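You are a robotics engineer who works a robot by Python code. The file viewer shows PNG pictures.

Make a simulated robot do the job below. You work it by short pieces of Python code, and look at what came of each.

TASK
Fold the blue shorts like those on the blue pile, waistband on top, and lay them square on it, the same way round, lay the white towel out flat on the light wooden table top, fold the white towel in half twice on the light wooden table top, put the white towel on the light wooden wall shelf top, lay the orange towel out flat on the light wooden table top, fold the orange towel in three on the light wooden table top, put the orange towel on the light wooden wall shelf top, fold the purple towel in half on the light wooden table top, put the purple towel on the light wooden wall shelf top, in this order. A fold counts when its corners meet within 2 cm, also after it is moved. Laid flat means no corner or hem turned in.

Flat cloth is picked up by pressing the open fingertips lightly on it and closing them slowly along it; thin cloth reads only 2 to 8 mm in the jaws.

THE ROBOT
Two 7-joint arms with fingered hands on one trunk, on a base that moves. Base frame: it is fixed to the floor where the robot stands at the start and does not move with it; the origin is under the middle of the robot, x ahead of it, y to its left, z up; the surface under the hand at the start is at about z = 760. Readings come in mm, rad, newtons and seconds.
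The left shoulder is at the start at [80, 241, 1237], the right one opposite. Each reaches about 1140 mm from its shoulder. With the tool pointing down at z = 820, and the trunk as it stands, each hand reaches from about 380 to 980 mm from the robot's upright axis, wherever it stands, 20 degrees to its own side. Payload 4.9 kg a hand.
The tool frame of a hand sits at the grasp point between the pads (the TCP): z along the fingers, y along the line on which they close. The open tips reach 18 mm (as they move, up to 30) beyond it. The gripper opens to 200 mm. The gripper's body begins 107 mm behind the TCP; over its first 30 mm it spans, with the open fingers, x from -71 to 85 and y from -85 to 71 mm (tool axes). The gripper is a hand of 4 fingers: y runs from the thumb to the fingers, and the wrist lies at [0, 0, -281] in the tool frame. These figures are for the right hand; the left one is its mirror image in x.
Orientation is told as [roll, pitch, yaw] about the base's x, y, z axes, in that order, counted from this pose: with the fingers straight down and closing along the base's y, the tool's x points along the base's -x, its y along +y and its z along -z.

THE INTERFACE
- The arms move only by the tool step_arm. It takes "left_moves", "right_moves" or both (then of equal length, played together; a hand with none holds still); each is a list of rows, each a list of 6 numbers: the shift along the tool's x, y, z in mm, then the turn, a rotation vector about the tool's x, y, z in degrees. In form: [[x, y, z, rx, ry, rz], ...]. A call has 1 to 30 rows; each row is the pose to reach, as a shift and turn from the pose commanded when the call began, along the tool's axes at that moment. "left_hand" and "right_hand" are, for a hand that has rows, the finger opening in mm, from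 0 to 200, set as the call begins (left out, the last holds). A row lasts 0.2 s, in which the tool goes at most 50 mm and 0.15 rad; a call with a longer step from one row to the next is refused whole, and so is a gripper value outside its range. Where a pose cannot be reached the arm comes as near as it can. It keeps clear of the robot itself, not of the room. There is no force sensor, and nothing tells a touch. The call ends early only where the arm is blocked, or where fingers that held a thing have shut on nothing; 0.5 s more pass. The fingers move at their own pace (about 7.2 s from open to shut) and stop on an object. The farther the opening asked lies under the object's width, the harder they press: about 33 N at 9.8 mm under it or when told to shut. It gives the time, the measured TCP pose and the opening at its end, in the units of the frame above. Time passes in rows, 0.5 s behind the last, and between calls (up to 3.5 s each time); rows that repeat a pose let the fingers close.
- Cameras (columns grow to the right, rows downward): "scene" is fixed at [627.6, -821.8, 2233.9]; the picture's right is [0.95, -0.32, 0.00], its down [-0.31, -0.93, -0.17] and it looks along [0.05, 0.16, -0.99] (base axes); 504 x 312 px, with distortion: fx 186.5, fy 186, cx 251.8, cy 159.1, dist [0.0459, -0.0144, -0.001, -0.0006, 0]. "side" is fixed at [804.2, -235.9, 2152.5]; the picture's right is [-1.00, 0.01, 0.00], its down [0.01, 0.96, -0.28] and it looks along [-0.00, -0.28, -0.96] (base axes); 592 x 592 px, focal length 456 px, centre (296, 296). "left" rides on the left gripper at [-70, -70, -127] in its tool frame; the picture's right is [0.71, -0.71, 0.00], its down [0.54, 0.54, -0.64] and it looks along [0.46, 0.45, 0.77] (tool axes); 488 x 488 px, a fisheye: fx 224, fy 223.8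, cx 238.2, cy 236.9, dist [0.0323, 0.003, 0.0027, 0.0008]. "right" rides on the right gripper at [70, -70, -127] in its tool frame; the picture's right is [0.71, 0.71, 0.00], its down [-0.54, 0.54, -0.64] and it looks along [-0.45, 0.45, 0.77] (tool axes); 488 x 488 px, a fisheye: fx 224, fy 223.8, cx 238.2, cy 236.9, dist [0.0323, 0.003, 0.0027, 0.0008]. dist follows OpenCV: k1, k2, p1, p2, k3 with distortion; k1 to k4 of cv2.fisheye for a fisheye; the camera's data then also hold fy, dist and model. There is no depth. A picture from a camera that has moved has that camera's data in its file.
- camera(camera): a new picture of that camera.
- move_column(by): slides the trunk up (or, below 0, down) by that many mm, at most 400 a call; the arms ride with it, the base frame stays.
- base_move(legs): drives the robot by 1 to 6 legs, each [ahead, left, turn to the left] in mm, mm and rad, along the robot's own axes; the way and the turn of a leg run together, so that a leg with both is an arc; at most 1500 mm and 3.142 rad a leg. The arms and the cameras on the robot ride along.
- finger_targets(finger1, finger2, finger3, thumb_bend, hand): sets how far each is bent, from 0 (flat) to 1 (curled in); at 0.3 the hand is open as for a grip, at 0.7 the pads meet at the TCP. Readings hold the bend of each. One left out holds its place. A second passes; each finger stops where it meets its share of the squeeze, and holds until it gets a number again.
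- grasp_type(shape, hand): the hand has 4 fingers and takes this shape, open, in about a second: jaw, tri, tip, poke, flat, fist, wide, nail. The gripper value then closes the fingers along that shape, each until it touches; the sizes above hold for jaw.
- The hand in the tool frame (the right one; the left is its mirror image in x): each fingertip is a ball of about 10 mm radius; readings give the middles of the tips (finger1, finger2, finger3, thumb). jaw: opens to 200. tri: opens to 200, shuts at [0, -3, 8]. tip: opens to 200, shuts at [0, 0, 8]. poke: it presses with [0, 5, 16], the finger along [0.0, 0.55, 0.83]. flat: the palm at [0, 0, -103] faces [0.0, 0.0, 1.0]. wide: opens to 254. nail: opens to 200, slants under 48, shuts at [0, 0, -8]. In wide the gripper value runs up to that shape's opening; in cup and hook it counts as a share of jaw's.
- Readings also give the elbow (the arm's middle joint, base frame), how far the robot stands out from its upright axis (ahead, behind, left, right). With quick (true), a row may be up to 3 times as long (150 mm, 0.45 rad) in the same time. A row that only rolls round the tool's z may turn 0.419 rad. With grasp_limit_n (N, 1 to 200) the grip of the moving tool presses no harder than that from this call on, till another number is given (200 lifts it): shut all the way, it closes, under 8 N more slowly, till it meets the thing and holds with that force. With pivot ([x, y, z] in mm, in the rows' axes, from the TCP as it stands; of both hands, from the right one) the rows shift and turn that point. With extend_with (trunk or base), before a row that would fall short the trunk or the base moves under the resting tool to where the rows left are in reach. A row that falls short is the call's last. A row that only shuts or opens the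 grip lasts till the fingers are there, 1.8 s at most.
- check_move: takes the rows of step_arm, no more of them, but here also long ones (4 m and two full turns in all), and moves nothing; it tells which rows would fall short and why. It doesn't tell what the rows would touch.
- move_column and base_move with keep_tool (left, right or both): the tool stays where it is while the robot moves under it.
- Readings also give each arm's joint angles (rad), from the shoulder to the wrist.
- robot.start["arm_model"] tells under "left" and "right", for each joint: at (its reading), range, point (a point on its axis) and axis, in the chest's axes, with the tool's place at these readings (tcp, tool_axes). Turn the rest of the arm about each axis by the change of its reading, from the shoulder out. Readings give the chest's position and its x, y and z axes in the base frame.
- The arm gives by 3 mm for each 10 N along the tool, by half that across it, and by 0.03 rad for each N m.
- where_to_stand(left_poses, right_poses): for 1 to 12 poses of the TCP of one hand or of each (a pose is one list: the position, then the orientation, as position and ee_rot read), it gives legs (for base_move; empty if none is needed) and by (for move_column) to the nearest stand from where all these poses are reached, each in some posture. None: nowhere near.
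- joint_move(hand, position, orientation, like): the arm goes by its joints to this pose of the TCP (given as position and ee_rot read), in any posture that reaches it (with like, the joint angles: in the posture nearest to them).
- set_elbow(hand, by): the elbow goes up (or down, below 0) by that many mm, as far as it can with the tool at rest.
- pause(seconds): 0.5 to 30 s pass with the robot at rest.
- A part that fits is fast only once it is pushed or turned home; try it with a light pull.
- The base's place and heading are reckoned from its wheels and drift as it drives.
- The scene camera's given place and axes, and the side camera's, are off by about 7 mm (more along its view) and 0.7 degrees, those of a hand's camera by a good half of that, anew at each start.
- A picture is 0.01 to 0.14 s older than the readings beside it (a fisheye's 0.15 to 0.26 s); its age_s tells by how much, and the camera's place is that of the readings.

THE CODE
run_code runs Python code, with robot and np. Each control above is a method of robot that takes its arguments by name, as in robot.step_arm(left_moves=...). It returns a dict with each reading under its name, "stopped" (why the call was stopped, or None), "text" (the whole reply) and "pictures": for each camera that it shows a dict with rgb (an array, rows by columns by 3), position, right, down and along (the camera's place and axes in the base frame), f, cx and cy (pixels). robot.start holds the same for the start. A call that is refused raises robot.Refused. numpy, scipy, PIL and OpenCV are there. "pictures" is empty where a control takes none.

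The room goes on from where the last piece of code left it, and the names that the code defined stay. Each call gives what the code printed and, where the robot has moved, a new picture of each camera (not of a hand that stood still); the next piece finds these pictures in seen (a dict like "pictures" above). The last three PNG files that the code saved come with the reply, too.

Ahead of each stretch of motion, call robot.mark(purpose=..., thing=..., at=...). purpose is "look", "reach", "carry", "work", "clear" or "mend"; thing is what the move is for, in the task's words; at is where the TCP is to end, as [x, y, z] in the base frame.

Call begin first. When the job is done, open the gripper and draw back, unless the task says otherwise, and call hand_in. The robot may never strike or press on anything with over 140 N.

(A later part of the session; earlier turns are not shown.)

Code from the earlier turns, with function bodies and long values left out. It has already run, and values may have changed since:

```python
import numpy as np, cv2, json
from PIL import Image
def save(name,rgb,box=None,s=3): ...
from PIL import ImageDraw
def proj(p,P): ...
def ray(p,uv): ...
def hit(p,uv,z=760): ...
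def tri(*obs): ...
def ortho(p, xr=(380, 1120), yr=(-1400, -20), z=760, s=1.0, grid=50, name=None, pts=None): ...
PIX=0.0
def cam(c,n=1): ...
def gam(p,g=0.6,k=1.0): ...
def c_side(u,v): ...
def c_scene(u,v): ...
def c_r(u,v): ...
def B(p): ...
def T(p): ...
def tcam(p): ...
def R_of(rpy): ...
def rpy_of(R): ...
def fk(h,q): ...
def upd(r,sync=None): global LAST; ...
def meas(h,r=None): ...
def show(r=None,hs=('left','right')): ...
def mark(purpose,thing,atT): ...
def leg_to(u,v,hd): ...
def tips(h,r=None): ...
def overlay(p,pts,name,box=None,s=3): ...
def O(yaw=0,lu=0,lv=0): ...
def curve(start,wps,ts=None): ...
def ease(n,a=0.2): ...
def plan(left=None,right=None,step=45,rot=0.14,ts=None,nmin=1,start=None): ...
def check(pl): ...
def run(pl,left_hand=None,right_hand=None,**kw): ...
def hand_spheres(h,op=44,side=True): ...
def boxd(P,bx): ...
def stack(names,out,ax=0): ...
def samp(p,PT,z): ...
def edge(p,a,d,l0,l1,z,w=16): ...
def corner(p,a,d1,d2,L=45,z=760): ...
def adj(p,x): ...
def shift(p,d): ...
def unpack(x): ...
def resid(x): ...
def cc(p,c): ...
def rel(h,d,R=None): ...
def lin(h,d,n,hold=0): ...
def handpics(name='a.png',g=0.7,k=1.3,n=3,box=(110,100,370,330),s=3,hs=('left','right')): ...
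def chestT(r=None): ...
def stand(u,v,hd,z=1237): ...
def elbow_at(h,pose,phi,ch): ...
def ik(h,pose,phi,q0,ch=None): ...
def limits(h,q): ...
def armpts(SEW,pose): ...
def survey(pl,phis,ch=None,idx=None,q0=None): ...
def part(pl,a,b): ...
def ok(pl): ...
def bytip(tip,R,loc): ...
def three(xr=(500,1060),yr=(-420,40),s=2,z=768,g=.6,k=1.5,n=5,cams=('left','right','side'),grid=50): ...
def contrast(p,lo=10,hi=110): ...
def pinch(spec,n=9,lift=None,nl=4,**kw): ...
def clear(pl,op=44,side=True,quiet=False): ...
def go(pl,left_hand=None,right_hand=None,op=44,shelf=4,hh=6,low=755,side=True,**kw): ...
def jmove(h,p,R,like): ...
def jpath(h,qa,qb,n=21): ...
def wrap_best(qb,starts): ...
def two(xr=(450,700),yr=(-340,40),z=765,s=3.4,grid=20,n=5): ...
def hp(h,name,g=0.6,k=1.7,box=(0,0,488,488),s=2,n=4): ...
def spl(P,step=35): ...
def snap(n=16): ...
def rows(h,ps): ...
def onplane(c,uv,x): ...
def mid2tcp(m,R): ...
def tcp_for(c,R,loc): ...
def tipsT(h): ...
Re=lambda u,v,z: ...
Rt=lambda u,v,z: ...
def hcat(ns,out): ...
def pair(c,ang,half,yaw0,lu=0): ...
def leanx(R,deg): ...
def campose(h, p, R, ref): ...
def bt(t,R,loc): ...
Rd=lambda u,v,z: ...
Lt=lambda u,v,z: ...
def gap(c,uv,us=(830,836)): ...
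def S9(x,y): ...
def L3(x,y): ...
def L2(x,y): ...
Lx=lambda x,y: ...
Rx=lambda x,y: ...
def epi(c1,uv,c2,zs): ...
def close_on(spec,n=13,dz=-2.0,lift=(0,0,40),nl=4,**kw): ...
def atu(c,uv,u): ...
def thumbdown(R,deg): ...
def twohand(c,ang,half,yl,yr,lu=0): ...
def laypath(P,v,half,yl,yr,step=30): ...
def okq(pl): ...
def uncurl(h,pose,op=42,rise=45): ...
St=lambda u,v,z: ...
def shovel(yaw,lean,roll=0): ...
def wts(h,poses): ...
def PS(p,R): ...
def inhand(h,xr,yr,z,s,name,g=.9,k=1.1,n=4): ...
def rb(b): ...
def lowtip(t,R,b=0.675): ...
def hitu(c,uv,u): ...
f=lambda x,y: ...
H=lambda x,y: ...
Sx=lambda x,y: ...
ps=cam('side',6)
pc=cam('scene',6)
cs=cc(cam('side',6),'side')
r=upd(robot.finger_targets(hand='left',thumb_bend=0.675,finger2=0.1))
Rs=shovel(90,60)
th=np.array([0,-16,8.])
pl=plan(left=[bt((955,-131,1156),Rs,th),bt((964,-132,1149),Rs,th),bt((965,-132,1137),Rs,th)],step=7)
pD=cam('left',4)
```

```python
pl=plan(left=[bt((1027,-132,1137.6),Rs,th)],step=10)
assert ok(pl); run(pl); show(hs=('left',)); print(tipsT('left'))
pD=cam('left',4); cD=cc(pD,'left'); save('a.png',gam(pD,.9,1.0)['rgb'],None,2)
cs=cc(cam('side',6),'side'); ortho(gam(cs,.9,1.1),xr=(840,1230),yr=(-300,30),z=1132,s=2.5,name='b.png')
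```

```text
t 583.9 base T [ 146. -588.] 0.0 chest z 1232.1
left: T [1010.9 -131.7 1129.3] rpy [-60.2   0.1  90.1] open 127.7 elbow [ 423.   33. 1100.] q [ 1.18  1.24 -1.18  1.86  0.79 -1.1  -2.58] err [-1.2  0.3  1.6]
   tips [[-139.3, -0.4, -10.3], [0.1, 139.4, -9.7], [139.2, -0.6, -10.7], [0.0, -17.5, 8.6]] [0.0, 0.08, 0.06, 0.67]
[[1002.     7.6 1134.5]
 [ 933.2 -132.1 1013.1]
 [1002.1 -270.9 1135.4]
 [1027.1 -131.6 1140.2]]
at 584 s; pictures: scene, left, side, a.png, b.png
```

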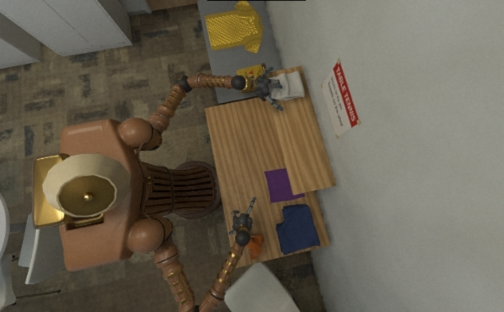

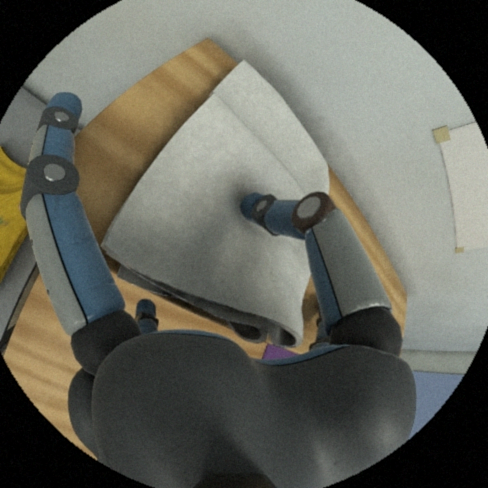

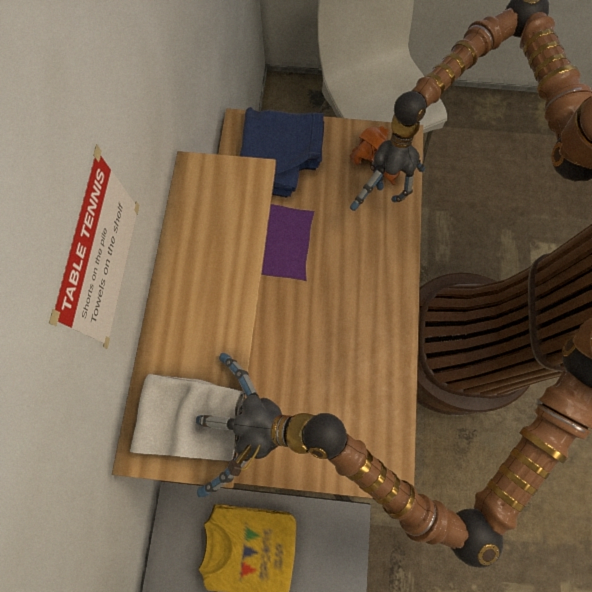

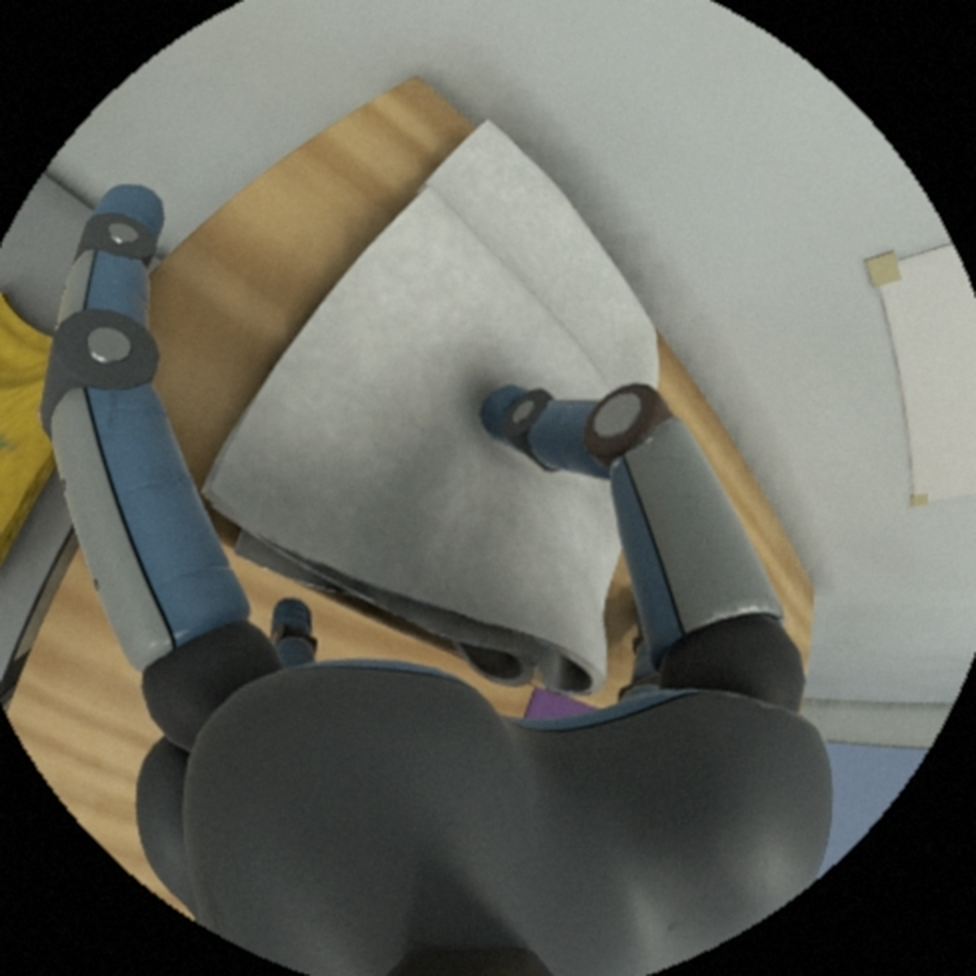

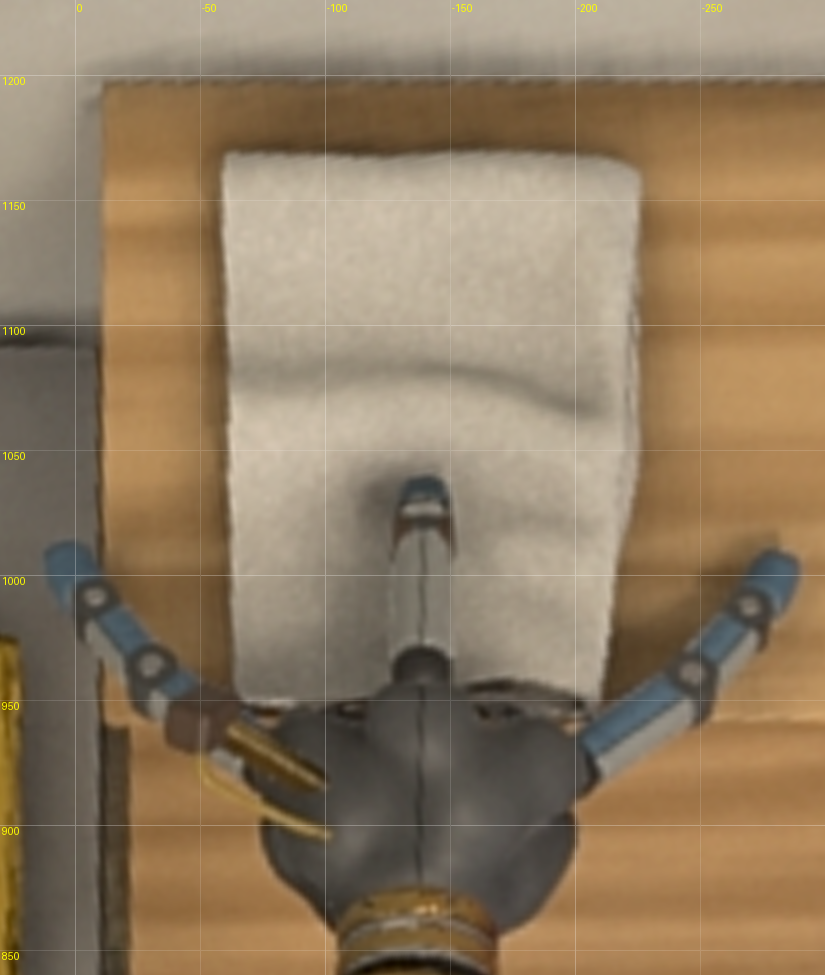

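```python
Rt=shovel(103,26); f2=np.array([0,14,8.])
a=plan(left=[bt((1022,-132,1160),Rs,th),bt((935,-134,1185),Rs,th)],step=30)
# finger2 closes here, then over the top
b=plan(left=[PS((935,-138,1225),shovel(96,45)),PS((1040,-138,1205),shovel(103,29)),bt((1112,-134,1165),Rt,f2),bt((1113,-134,1139),Rt,f2),bt((1138,-134,1139),Rt,f2)],start={'left':a['left'][-1]},step=35)
for p,R in a['left']+b['left']: print(p.round(0),'f2 flat',(p+R@[0,139,-10]).round(0),'side',(p+R@[139,0,-10]).round(0),(p+R@[-139,0,-10]).round(0))
check({'left':a['left']+b['left']})
```

```text
[1010. -132. 1141.] f2 flat [ 932. -132. 1026.] side [1001. -271. 1146.] [1001.    7. 1146.]
[1003. -132. 1155.] f2 flat [ 924. -132. 1040.] side [ 994. -271. 1160.] [ 994.    7. 1160.]
[ 988. -132. 1164.] f2 flat [ 910. -132. 1049.] side [ 979. -271. 1169.] [ 979.    7. 1169.]
[ 966. -133. 1171.] f2 flat [ 888. -133. 1056.] side [ 957. -272. 1176.] [ 957.    6. 1176.]
[ 938. -134. 1175.] f2 flat [ 860. -134. 1059.] side [ 929. -273. 1180.] [ 929.    5. 1180.]
[ 920. -134. 1175.] f2 flat [ 842. -134. 1060.] side [ 911. -273. 1180.] [ 911.    5. 1180.]
[ 920. -135. 1184.] f2 flat [ 839. -136. 1070.] side [ 913. -274. 1189.] [ 910.    4. 1189.]
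[ 922. -136. 1198.] f2 flat [ 835. -138. 1089.] side [ 918. -275. 1203.] [ 909.    3. 1203.]
[ 926. -137. 1214.] f2 flat [ 831. -143. 1112.] side [ 926. -276. 1220.] [ 909.    1. 1220.]
[ 932. -138. 1224.] f2 flat [ 830. -147. 1130.] side [ 938. -277. 1231.] [ 912.   -0. 1231.]
[ 943. -138. 1224.] f2 flat [ 834. -152. 1138.] side [ 954. -277. 1232.] [ 919.   -1. 1232.]
[ 970. -138. 1220.] f2 flat [ 854. -158. 1144.] side [ 987. -276. 1228.] [ 941.   -2. 1228.]
[1004. -138. 1213.] f2 flat [ 884. -163. 1147.] side [1027. -275. 1222.] [ 970.   -3. 1221.]
[1037. -138. 1206.] f2 flat [ 914. -166. 1147.] side [1063. -275. 1215.] [1001.   -4. 1215.]
[1069. -137. 1199.] f2 flat [ 944. -166. 1143.] side [1096. -273. 1208.] [1033.   -2. 1208.]
[1102. -134. 1191.] f2 flat [ 977. -163. 1138.] side [1129. -270. 1200.] [1066.    1. 1200.]
[1120. -132. 1180.] f2 flat [ 994. -161. 1128.] side [1147. -268. 1189.] [1085.    2. 1189.]
[1122. -132. 1153.] f2 flat [ 996. -161. 1101.] side [1149. -268. 1162.] [1086.    2. 1162.]
[1133. -132. 1152.] f2 flat [1007. -161. 1100.] side [1160. -268. 1161.] [1098.    2. 1161.]
[1147. -132. 1152.] f2 flat [1021. -161. 1100.] side [1174. -268. 1161.] [1111.    2. 1161.]
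every row is in reach
left fingertips at the last pose, as now bent (base frame): [[1105.0, -114.0, 1162.0], [998.0, -268.0, 1100.0], [1139.0, -391.0, 1162.0], [1146.0, -250.0, 1153.0]]
at 584 s; pictures: scene, side
```

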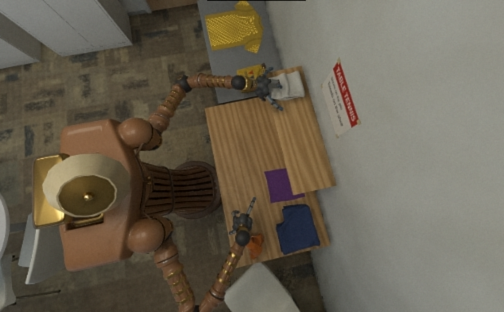

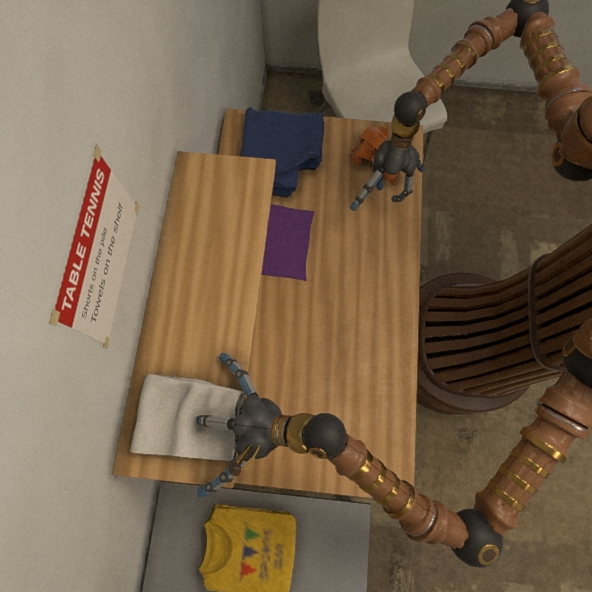

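```python
mark('mend','white towel',(1147,-132,1152))
pl=plan(left=[bt((1023,-132,1160),Rs,th),PS((945,-134,1180),shovel(90,58)),PS((925,-137,1215),shovel(94,48))],step=30)
assert ok(pl); run(pl)
r=upd(robot.finger_targets(hand='left',finger2=0.685,thumb_bend=0.64)); print(r['left_fingertips'],r['left_bend'])
r=robot.camera(camera='side'); r=robot.camera(camera='side')
pE=cam('left',4); cE=cc(pE,'left'); save('a.png',gam(pE,.9,1.0)['rgb'],None,2)
cs=cc(cam('side',6),'side'); ortho(gam(cs,.9,1.1),xr=(840,1230),yr=(-300,30),z=1132,s=2.5,name='b.png')
```

```text
[[-139.3, -0.4, -10.3], [0.2, 83.1, 14.3], [139.2, -0.6, -10.7], [0.9, -25.6, 8.7]] [0.0, 0.4, 0.06, 0.64]
at 587 s; pictures: scene, left, side, a.png, b.png
```

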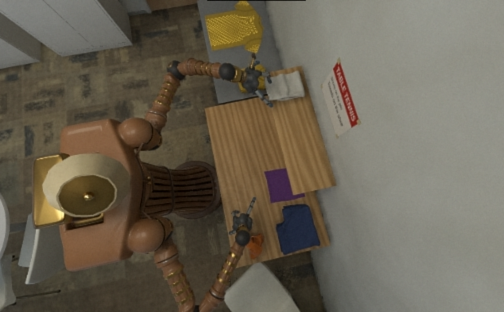

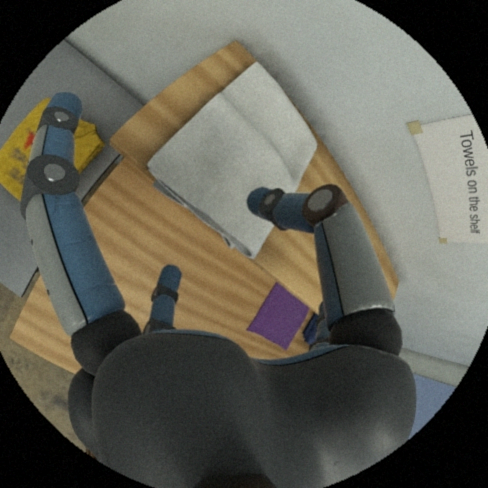

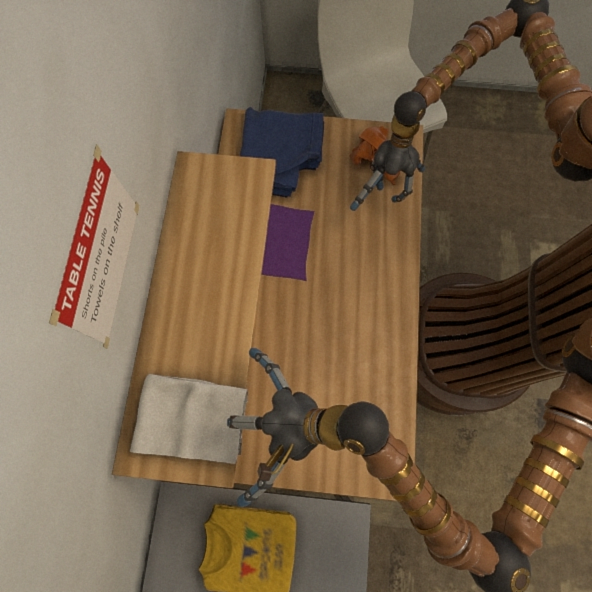

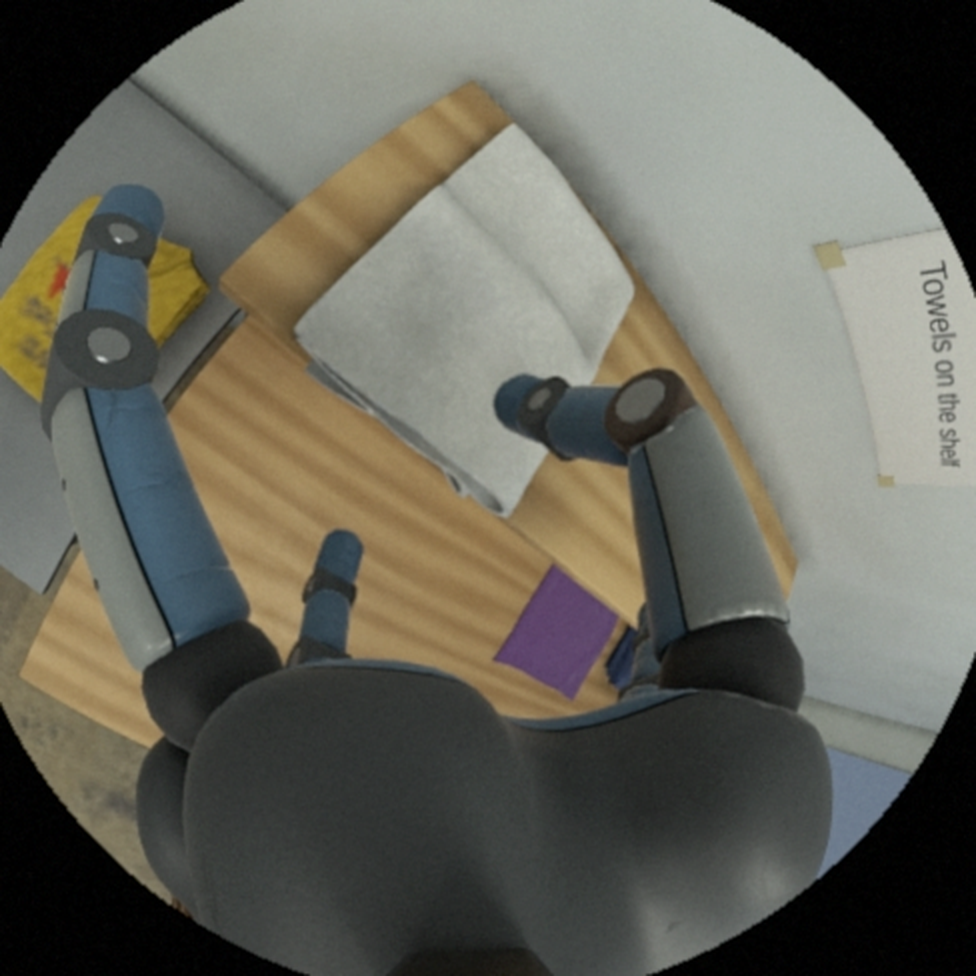

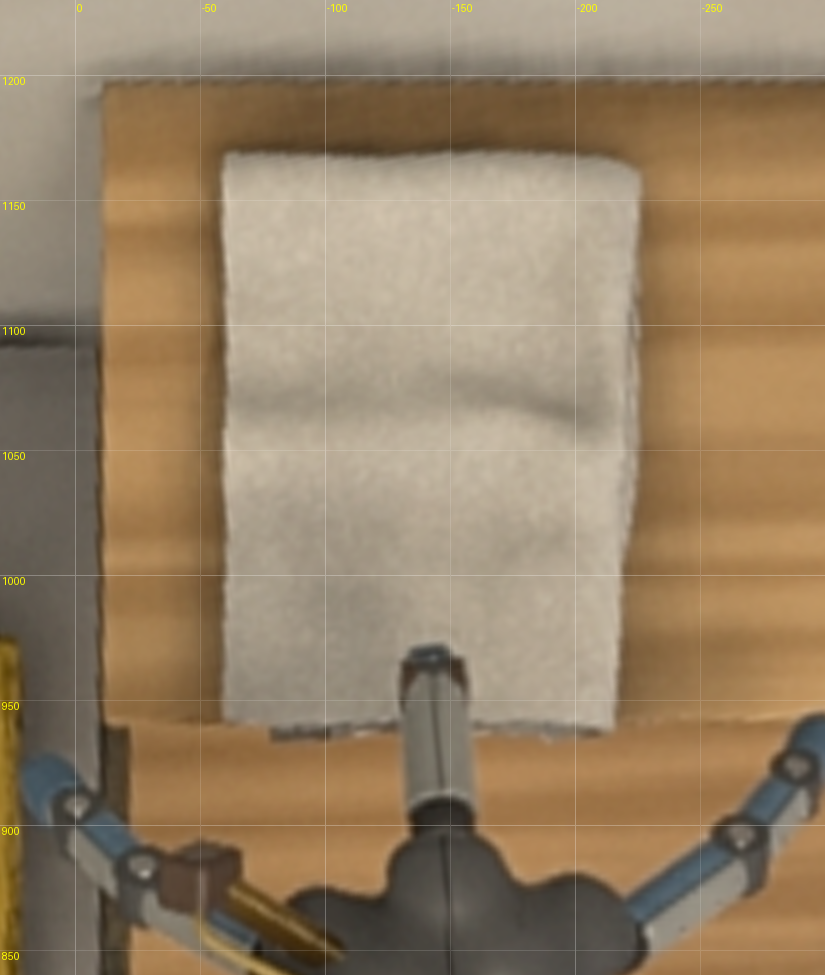

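```python
pE=cam('left',12); cE=cc(pE,'left'); save('a.png',gam(pE,.8,1.1)['rgb'],(130,145,270,275),8)
ps=cam('side',20); cs=cc(ps,'side'); save('b.png',gam(ps,.8,1.1)['rgb'],(215,375,265,475),10)
save('c.png',gam(cD,.7,1.2)['rgb'],(90,220,320,360),5)
print(cE['position'],cD['position'])
```

```text
[ 868.93285759  -67.5601284  1356.45306122] [ 931.62142917  -59.21362372 1257.10691817]
at 587 s; pictures: a.png, b.png, c.png
```

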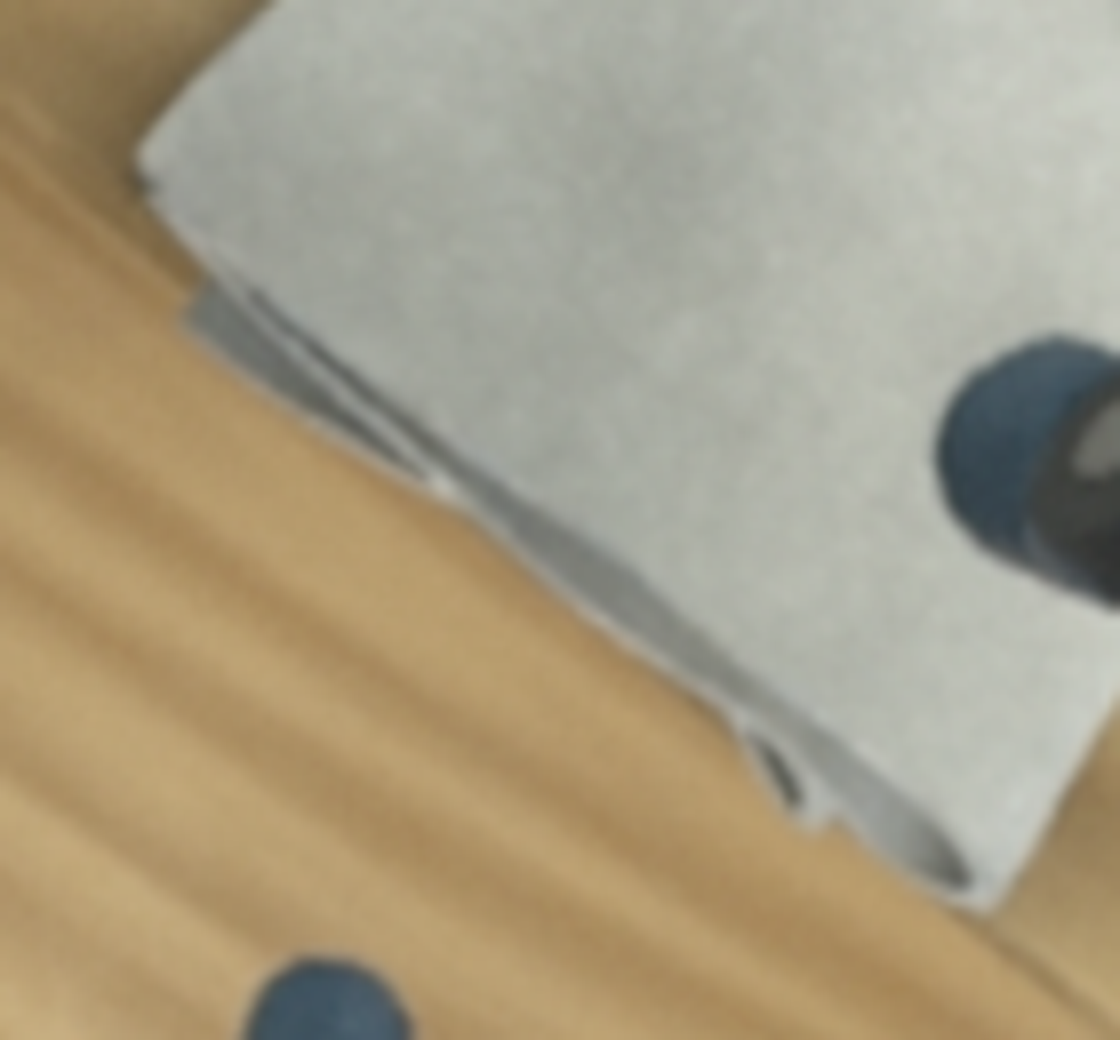

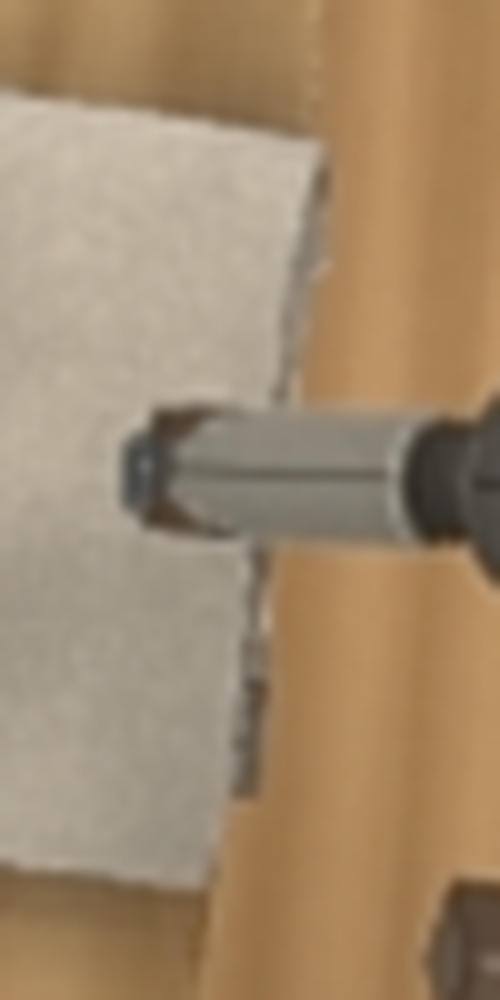

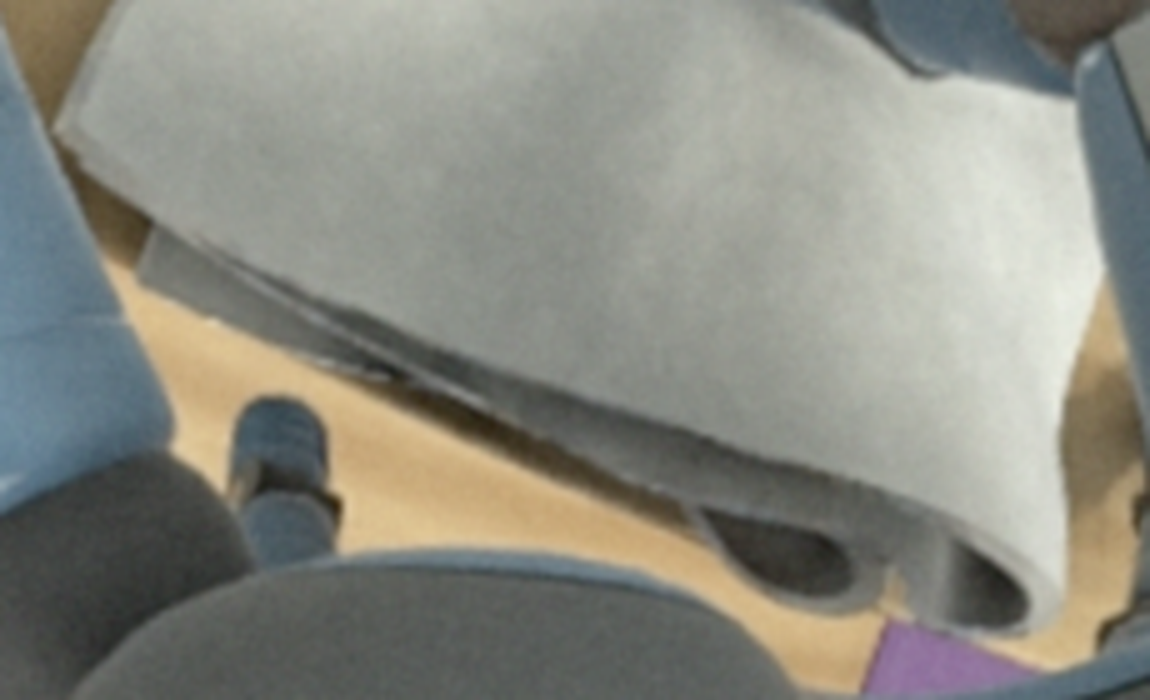

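```python
E=lambda x,y:(130+x/8,145+y/8); S=lambda x,y:(215+x/10,375+y/10); D=lambda x,y:(90+x/5,220+y/5)
print('top',tri((cE,E(137,158)),(cs,S(205,888))), hit(cE,E(137,158),1142))
print('2nd',hit(cE,E(143,195),1136))
print('bot',tri((cE,E(185,318)),(cs,S(256,797))), hit(cE,E(185,318),1121),hit(cD,D(137,278),1121),tri((cE,E(185,318)),(cD,D(137,278))))
print('top in D',hit(cD,D(55,130),1142))
print('top crease',tri((cE,E(992,910)),(cs,S(325,148))))
print('low crease',tri((cE,E(815,830)),(cs,S(330,268))),tri((cE,E(815,830)),(cD,D(870,600))))
```

```text
top (array([ 940.71163306,  -56.77290805, 1133.12824847]), [1.9869735393063725, 1.9869735393063424]) [ 938.11432029  -55.30174951 1142.        ]
2nd [ 936.97134491  -58.63151151 1136.        ]
bot (array([ 936.08130837,  -74.78460661, 1105.48622574]), [1.5860383505262925, 1.586038350526416]) [ 932.6540551   -73.02804948 1121.        ] [ 939.96677559  -75.95324082 1121.        ] (array([ 940.10932599,  -76.12648798, 1098.35738973]), [2.8665222601111373, 2.8665222601111013])
top in D [ 946.87433568  -59.11086476 1142.        ]
top crease (array([ 935.27095136, -212.38272886, 1144.47862654]), [0.8246102585954337, 0.8246102585953832])
low crease (array([ 931.99239493, -188.02884792, 1129.62528388]), [0.3843142478232775, 0.38431424782297396]) (array([ 938.2667635 , -191.49563789, 1128.49374599]), [5.728722378284421, 5.728722378284279])
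at 587 s; pictures: none, as the robot has not moved
```

```python
mark('look','white towel',(895,-178,1088))
pl=plan(left=[PS((895,-155,1150),shovel(92,66)),PS((895,-178,1088),shovel(90,85))],step=32)
go(pl,op=20); show(hs=('left',))
pF=cam('left',12); cF=cc(pF,'left'); save('a.png',gam(pF,.8,1.1)['rgb'],None,2)
def front(c,u,vr,zr,s,name,g=.7,k=1.2,grid=10):
    W=int((vr[1]-vr[0])*s);Hh=int((zr[1]-zr[0])*s)
    Y,Z=np.meshgrid(vr[1]-(np.arange(W)+.5)/s,zr[1]-(np.arange(Hh)+.5)/s)
    uv=proj(c,np.stack([np.full_like(Y,u),Y,Z],-1)).astype(np.float32)
    im=cv2.remap(gam(c,g,k)['rgb'],uv[...,0]-PIX,uv[...,1]-PIX,cv2.INTER_CUBIC)
    I=Image.fromarray(im); Dd=ImageDraw.Draw(I)
    for y in range(int(np.ceil(vr[0]/20))*20,int(vr[1]),20): x=(vr[1]-y)*s; Dd.line([(x,0),(x,8)],fill=(255,0,0)); Dd.text((x+2,8),str(y),fill=(255,0,0))
    for z in range(int(np.ceil(zr[0]/10))*10,int(zr[1]),10): x=(zr[1]-z)*s; Dd.line([(0,x),(8,x)],fill=(255,0,0)); Dd.text((10,x-5),str(z),fill=(255,0,0))
    I.save(name)
front(cF,938,(-240,-30),(1090,1180),6,'b.png')
```

```text
rows 6 lshelf=18@4 lwall=251@0 llow=1034@5 hh=485@5
t 589.0 base T [ 146. -588.] 0.0 chest z 1232.6
left: T [ 895.2 -178.9 1088.1] rpy [-85.3  -0.   90. ] open 128.6 elbow [276. -26. 923.] q [ 1.53  0.8  -1.46  2.27  0.2  -0.79 -2.5 ] err [ 0.2 -0.9  0.1]
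   tips [[-139.3, -0.4, -10.3], [0.0, 15.9, 7.5], [139.2, -0.6, -10.7], [0.9, -25.6, 8.7]] [0.0, 0.68, 0.06, 0.64]
at 589 s; pictures: scene, left, side, a.png, b.png
```

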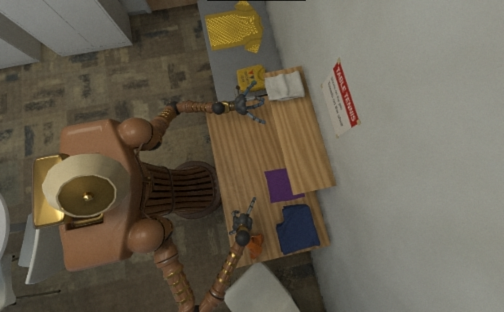

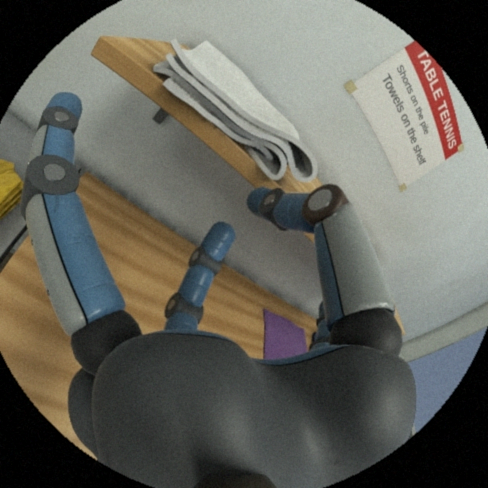

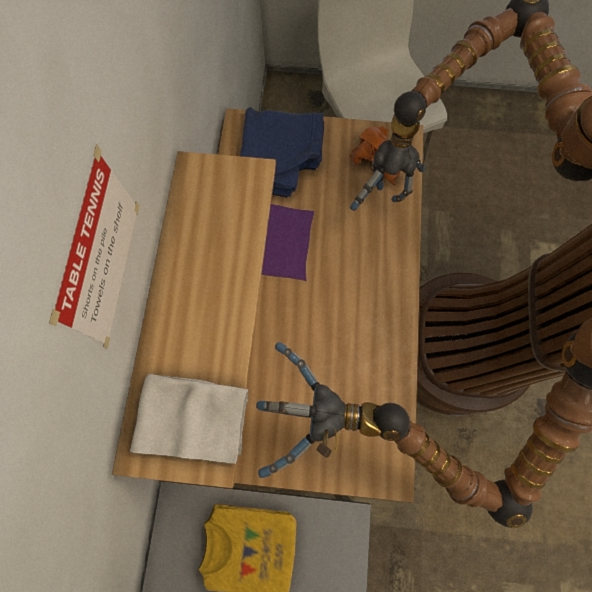

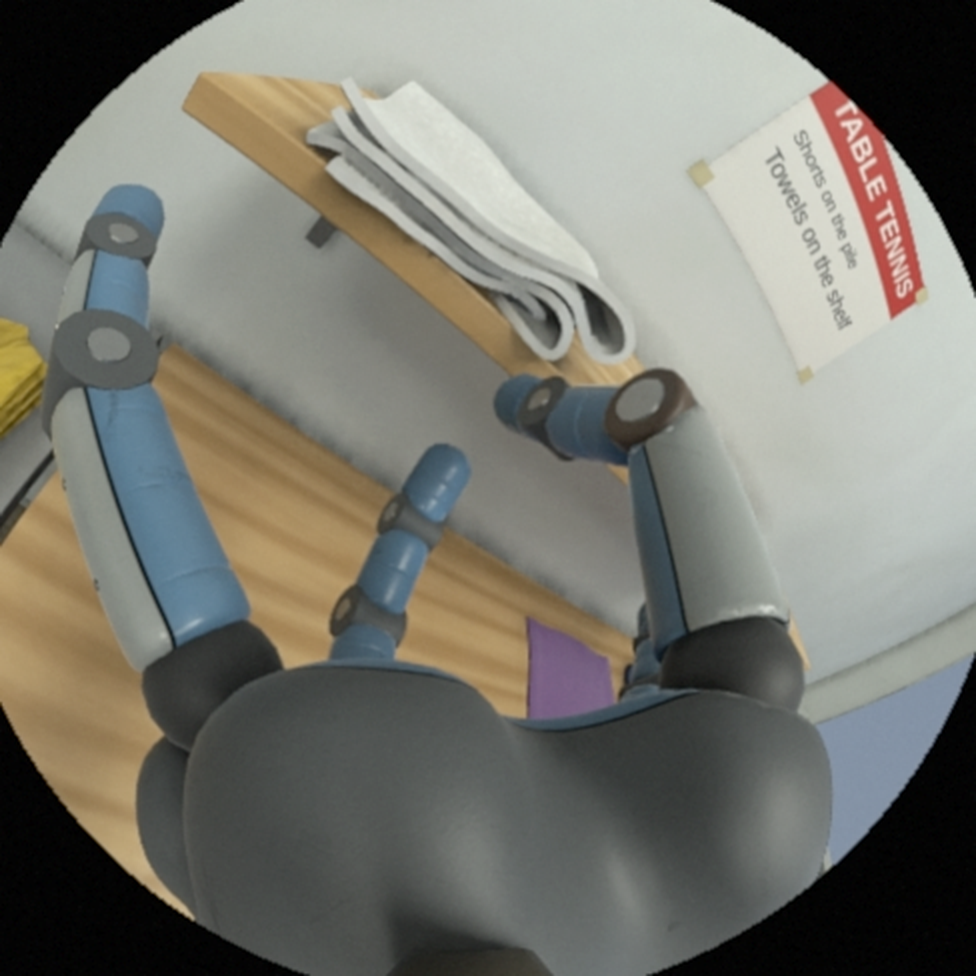

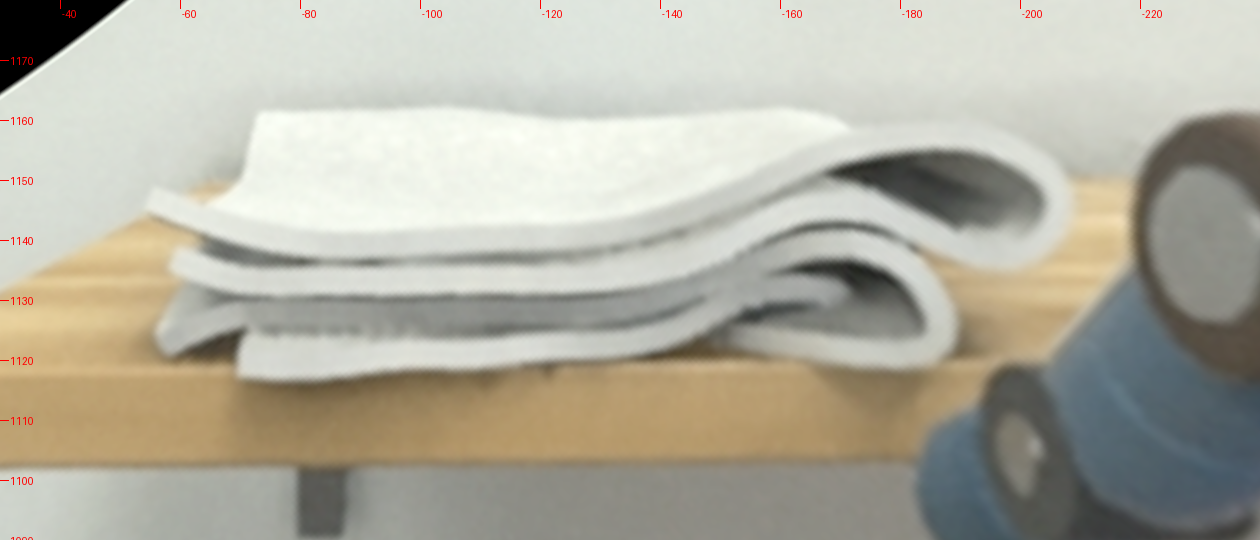

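```python
mark('mend','white towel',(940,-130,1128))
r=upd(robot.finger_targets(hand='left',thumb_bend=0.675,finger2=0.1))
pl=plan(left=[PS((893,-160,1140),shovel(90,72)),PS((935,-135,1166),shovel(90,61)),bt((1015,-128,1163),Rs,th),bt((1024,-128,1150),Rs,th),bt((1024,-128,1137.5),Rs,th)],step=26)
for p,R in pl['left']: print(p.round(0),(p+R@[0,139,-10]).round(0),(p+R@[139,0,-10]).round(0),(p+R@th).round(0))
b=plan(left=[bt((952,-128,1137.5),Rs,th)],start={'left':pl['left'][-1]},step=11)
assert ok({'left':pl['left']+b['left']}); run({'left':pl['left']+b['left']}); show(hs=('left',))
pD=cam('left',4); cD=cc(pD,'left'); save('a.png',gam(pD,.9,1.0)['rgb'],None,2)
cs=cc(cam('side',6),'side'); ortho(gam(cs,.9,1.1),xr=(840,1230),yr=(-300,30),z=1132,s=2.5,name='b.png')
pc=cam('scene',10); save('c.png',gam(pc,.9,1.1)['rgb'],(240,50,320,130),10)
```

```text
[ 894. -177. 1095.] [ 869. -177.  958.] [ 884. -316. 1096.] [ 904. -177. 1110.]
[ 894. -173. 1108.] [ 861. -173.  972.] [ 884. -312. 1109.] [ 904. -173. 1122.]
[ 893. -168. 1124.] [ 852. -168.  991.] [ 883. -307. 1126.] [ 905. -168. 1137.]
[ 893. -161. 1137.] [ 842. -161. 1008.] [ 883. -300. 1140.] [ 905. -161. 1150.]
[ 898. -153. 1150.] [ 838. -153. 1025.] [ 889. -292. 1154.] [ 912. -153. 1162.]
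[ 916. -142. 1161.] [ 845. -142. 1041.] [ 907. -281. 1166.] [ 930. -142. 1172.]
[ 936. -135. 1166.] [ 860. -135. 1049.] [ 927. -274. 1171.] [ 951. -135. 1176.]
[ 958. -131. 1164.] [ 881. -131. 1048.] [ 950. -270. 1169.] [ 973. -131. 1174.]
[ 983. -129. 1159.] [ 906. -129. 1044.] [ 975. -268. 1164.] [ 998. -129. 1169.]
[1003. -128. 1151.] [ 924. -128. 1036.] [ 994. -267. 1156.] [1018. -128. 1161.]
[1009. -128. 1136.] [ 931. -128. 1021.] [1000. -267. 1141.] [1024. -128. 1146.]
[1009. -128. 1128.] [ 931. -128. 1012.] [1000. -267. 1133.] [1024. -128. 1138.]
t 594.6 base T [ 146. -588.] 0.0 chest z 1233.5
left: T [ 937.  -128.4 1128.3] rpy [-60.5  -0.1  89.9] open 128.3 elbow [ 359.   61. 1103.] q [ 1.34  1.24 -1.25  2.06  0.81 -1.12 -2.51] err [-0.  -0.4  0.7]
   tips [[-139.3, -0.4, -10.3], [0.3, 138.8, -9.2], [139.2, -0.6, -10.7], [1.1, -19.8, 9.8]] [0.0, 0.1, 0.06, 0.67]
at 596 s; pictures: scene, left, side, a.png, b.png, c.png
```

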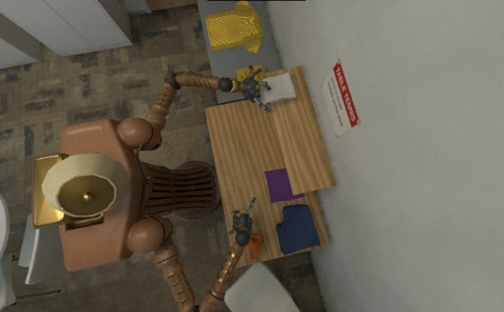

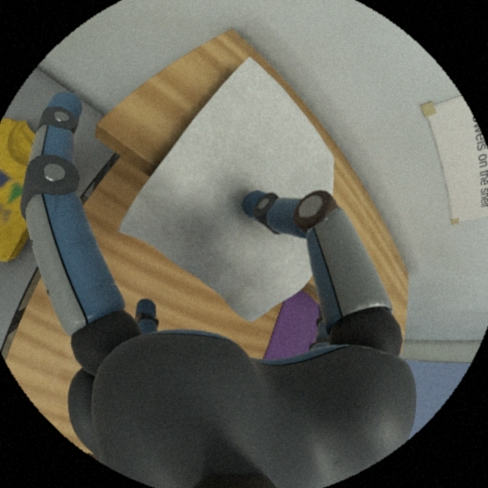

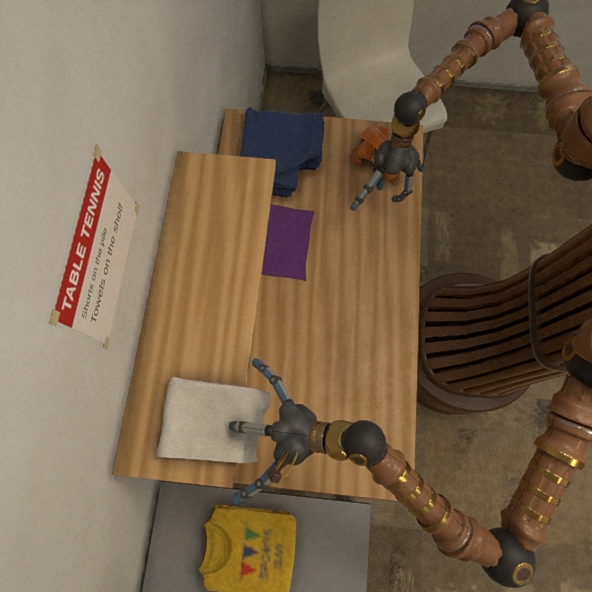

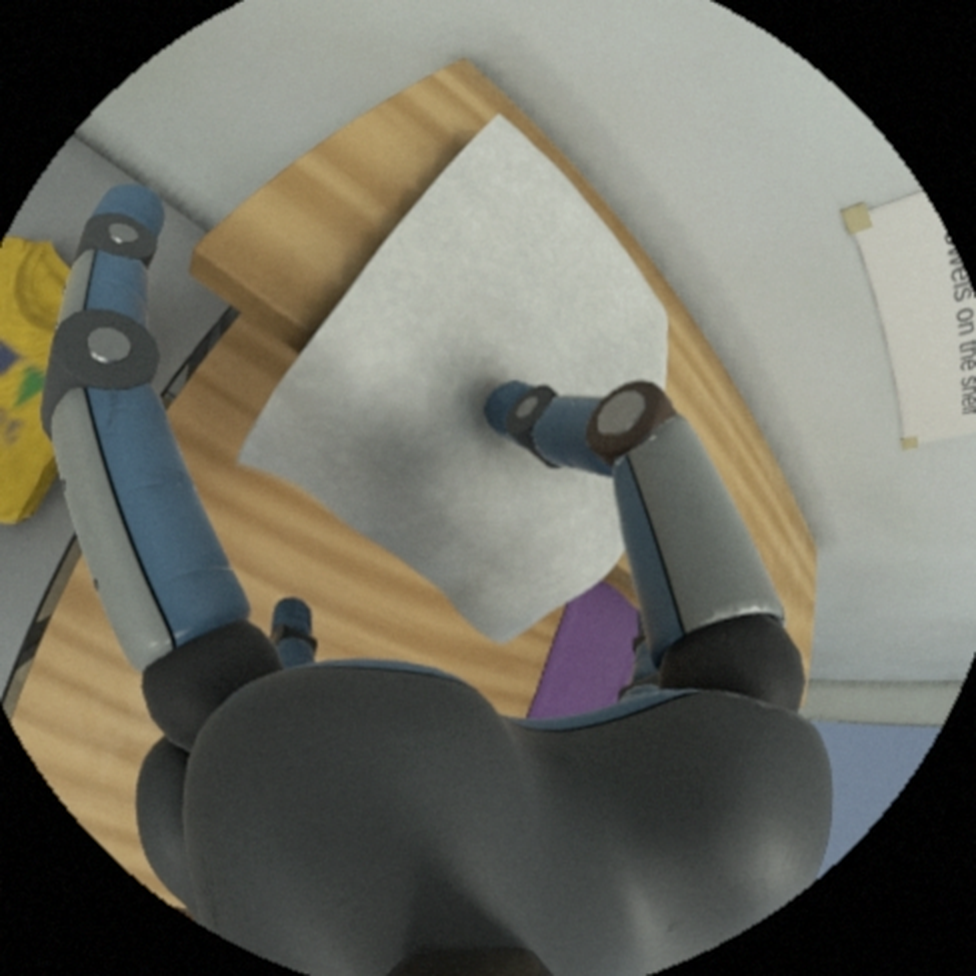

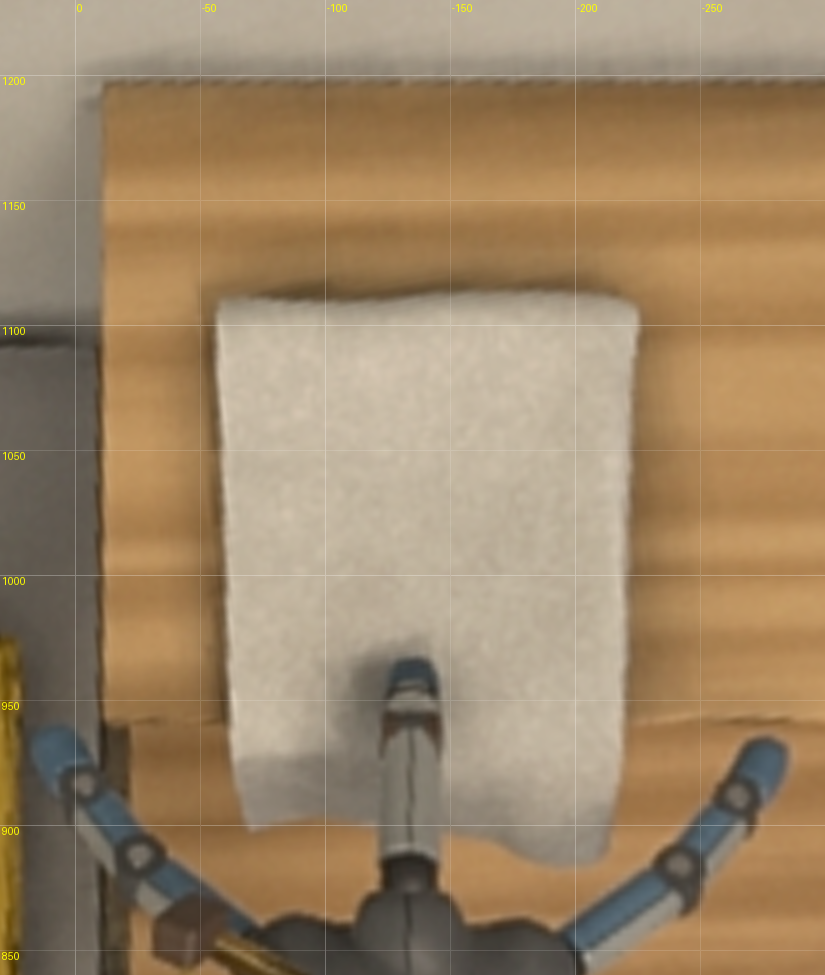

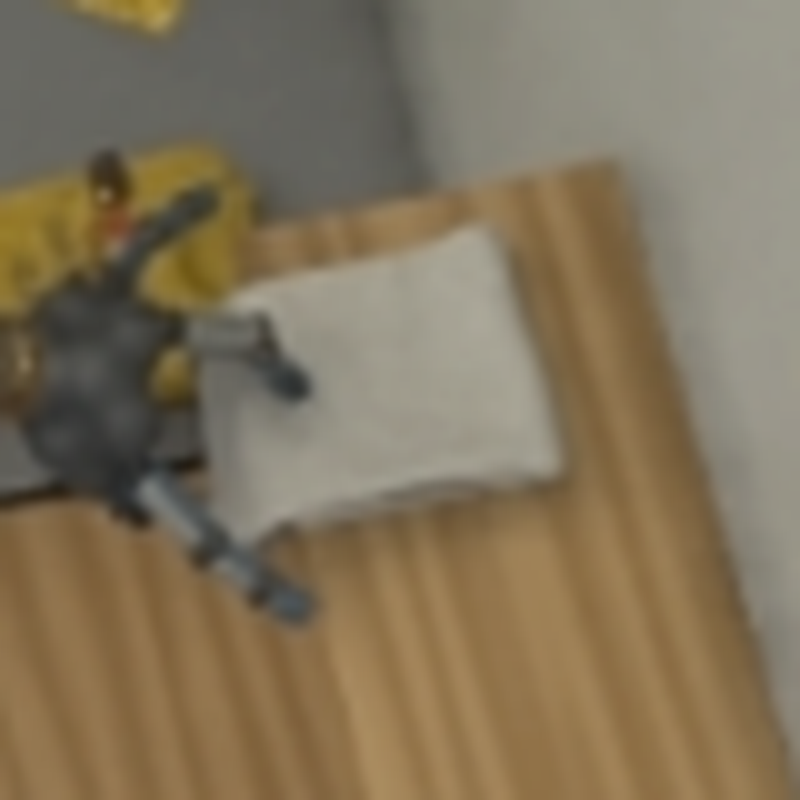

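```python
pl=plan(left=[bt((950,-128,1160),Rs,th),PS((870,-140,1150),shovel(90,68)),PS((848,-165,1080),shovel(90,84)),PS((846,-178,1020),shovel(90,96))],step=32)
assert ok(pl); run(pl); show(hs=('left',))
pF=cam('left',12); cF2=cc(pF,'left'); save('a.png',gam(pF,.8,1.1)['rgb'],None,2)
front(cF2,905,(-240,-30),(1030,1160),6,'b.png')
print(cF2['position'])
```

```text
t 599.0 base T [ 146. -588.] 0.0 chest z 1233.3
left: T [ 846.1 -178.1 1019.7] rpy [-96.1   0.   90. ] open 127.7 elbow [179. -65. 887.] q [ 1.87  0.71 -1.86  2.24 -0.32 -0.41 -2.18] err [ 0.1 -0.1 -0.3]
   tips [[-139.3, -0.4, -10.3], [0.3, 138.8, -9.2], [139.2, -0.6, -10.7], [0.1, -17.2, 8.6]] [0.0, 0.1, 0.06, 0.67]
[ 706.78742738 -105.52735329 1076.96364104]
at 599 s; pictures: scene, left, side, a.png, b.png
```

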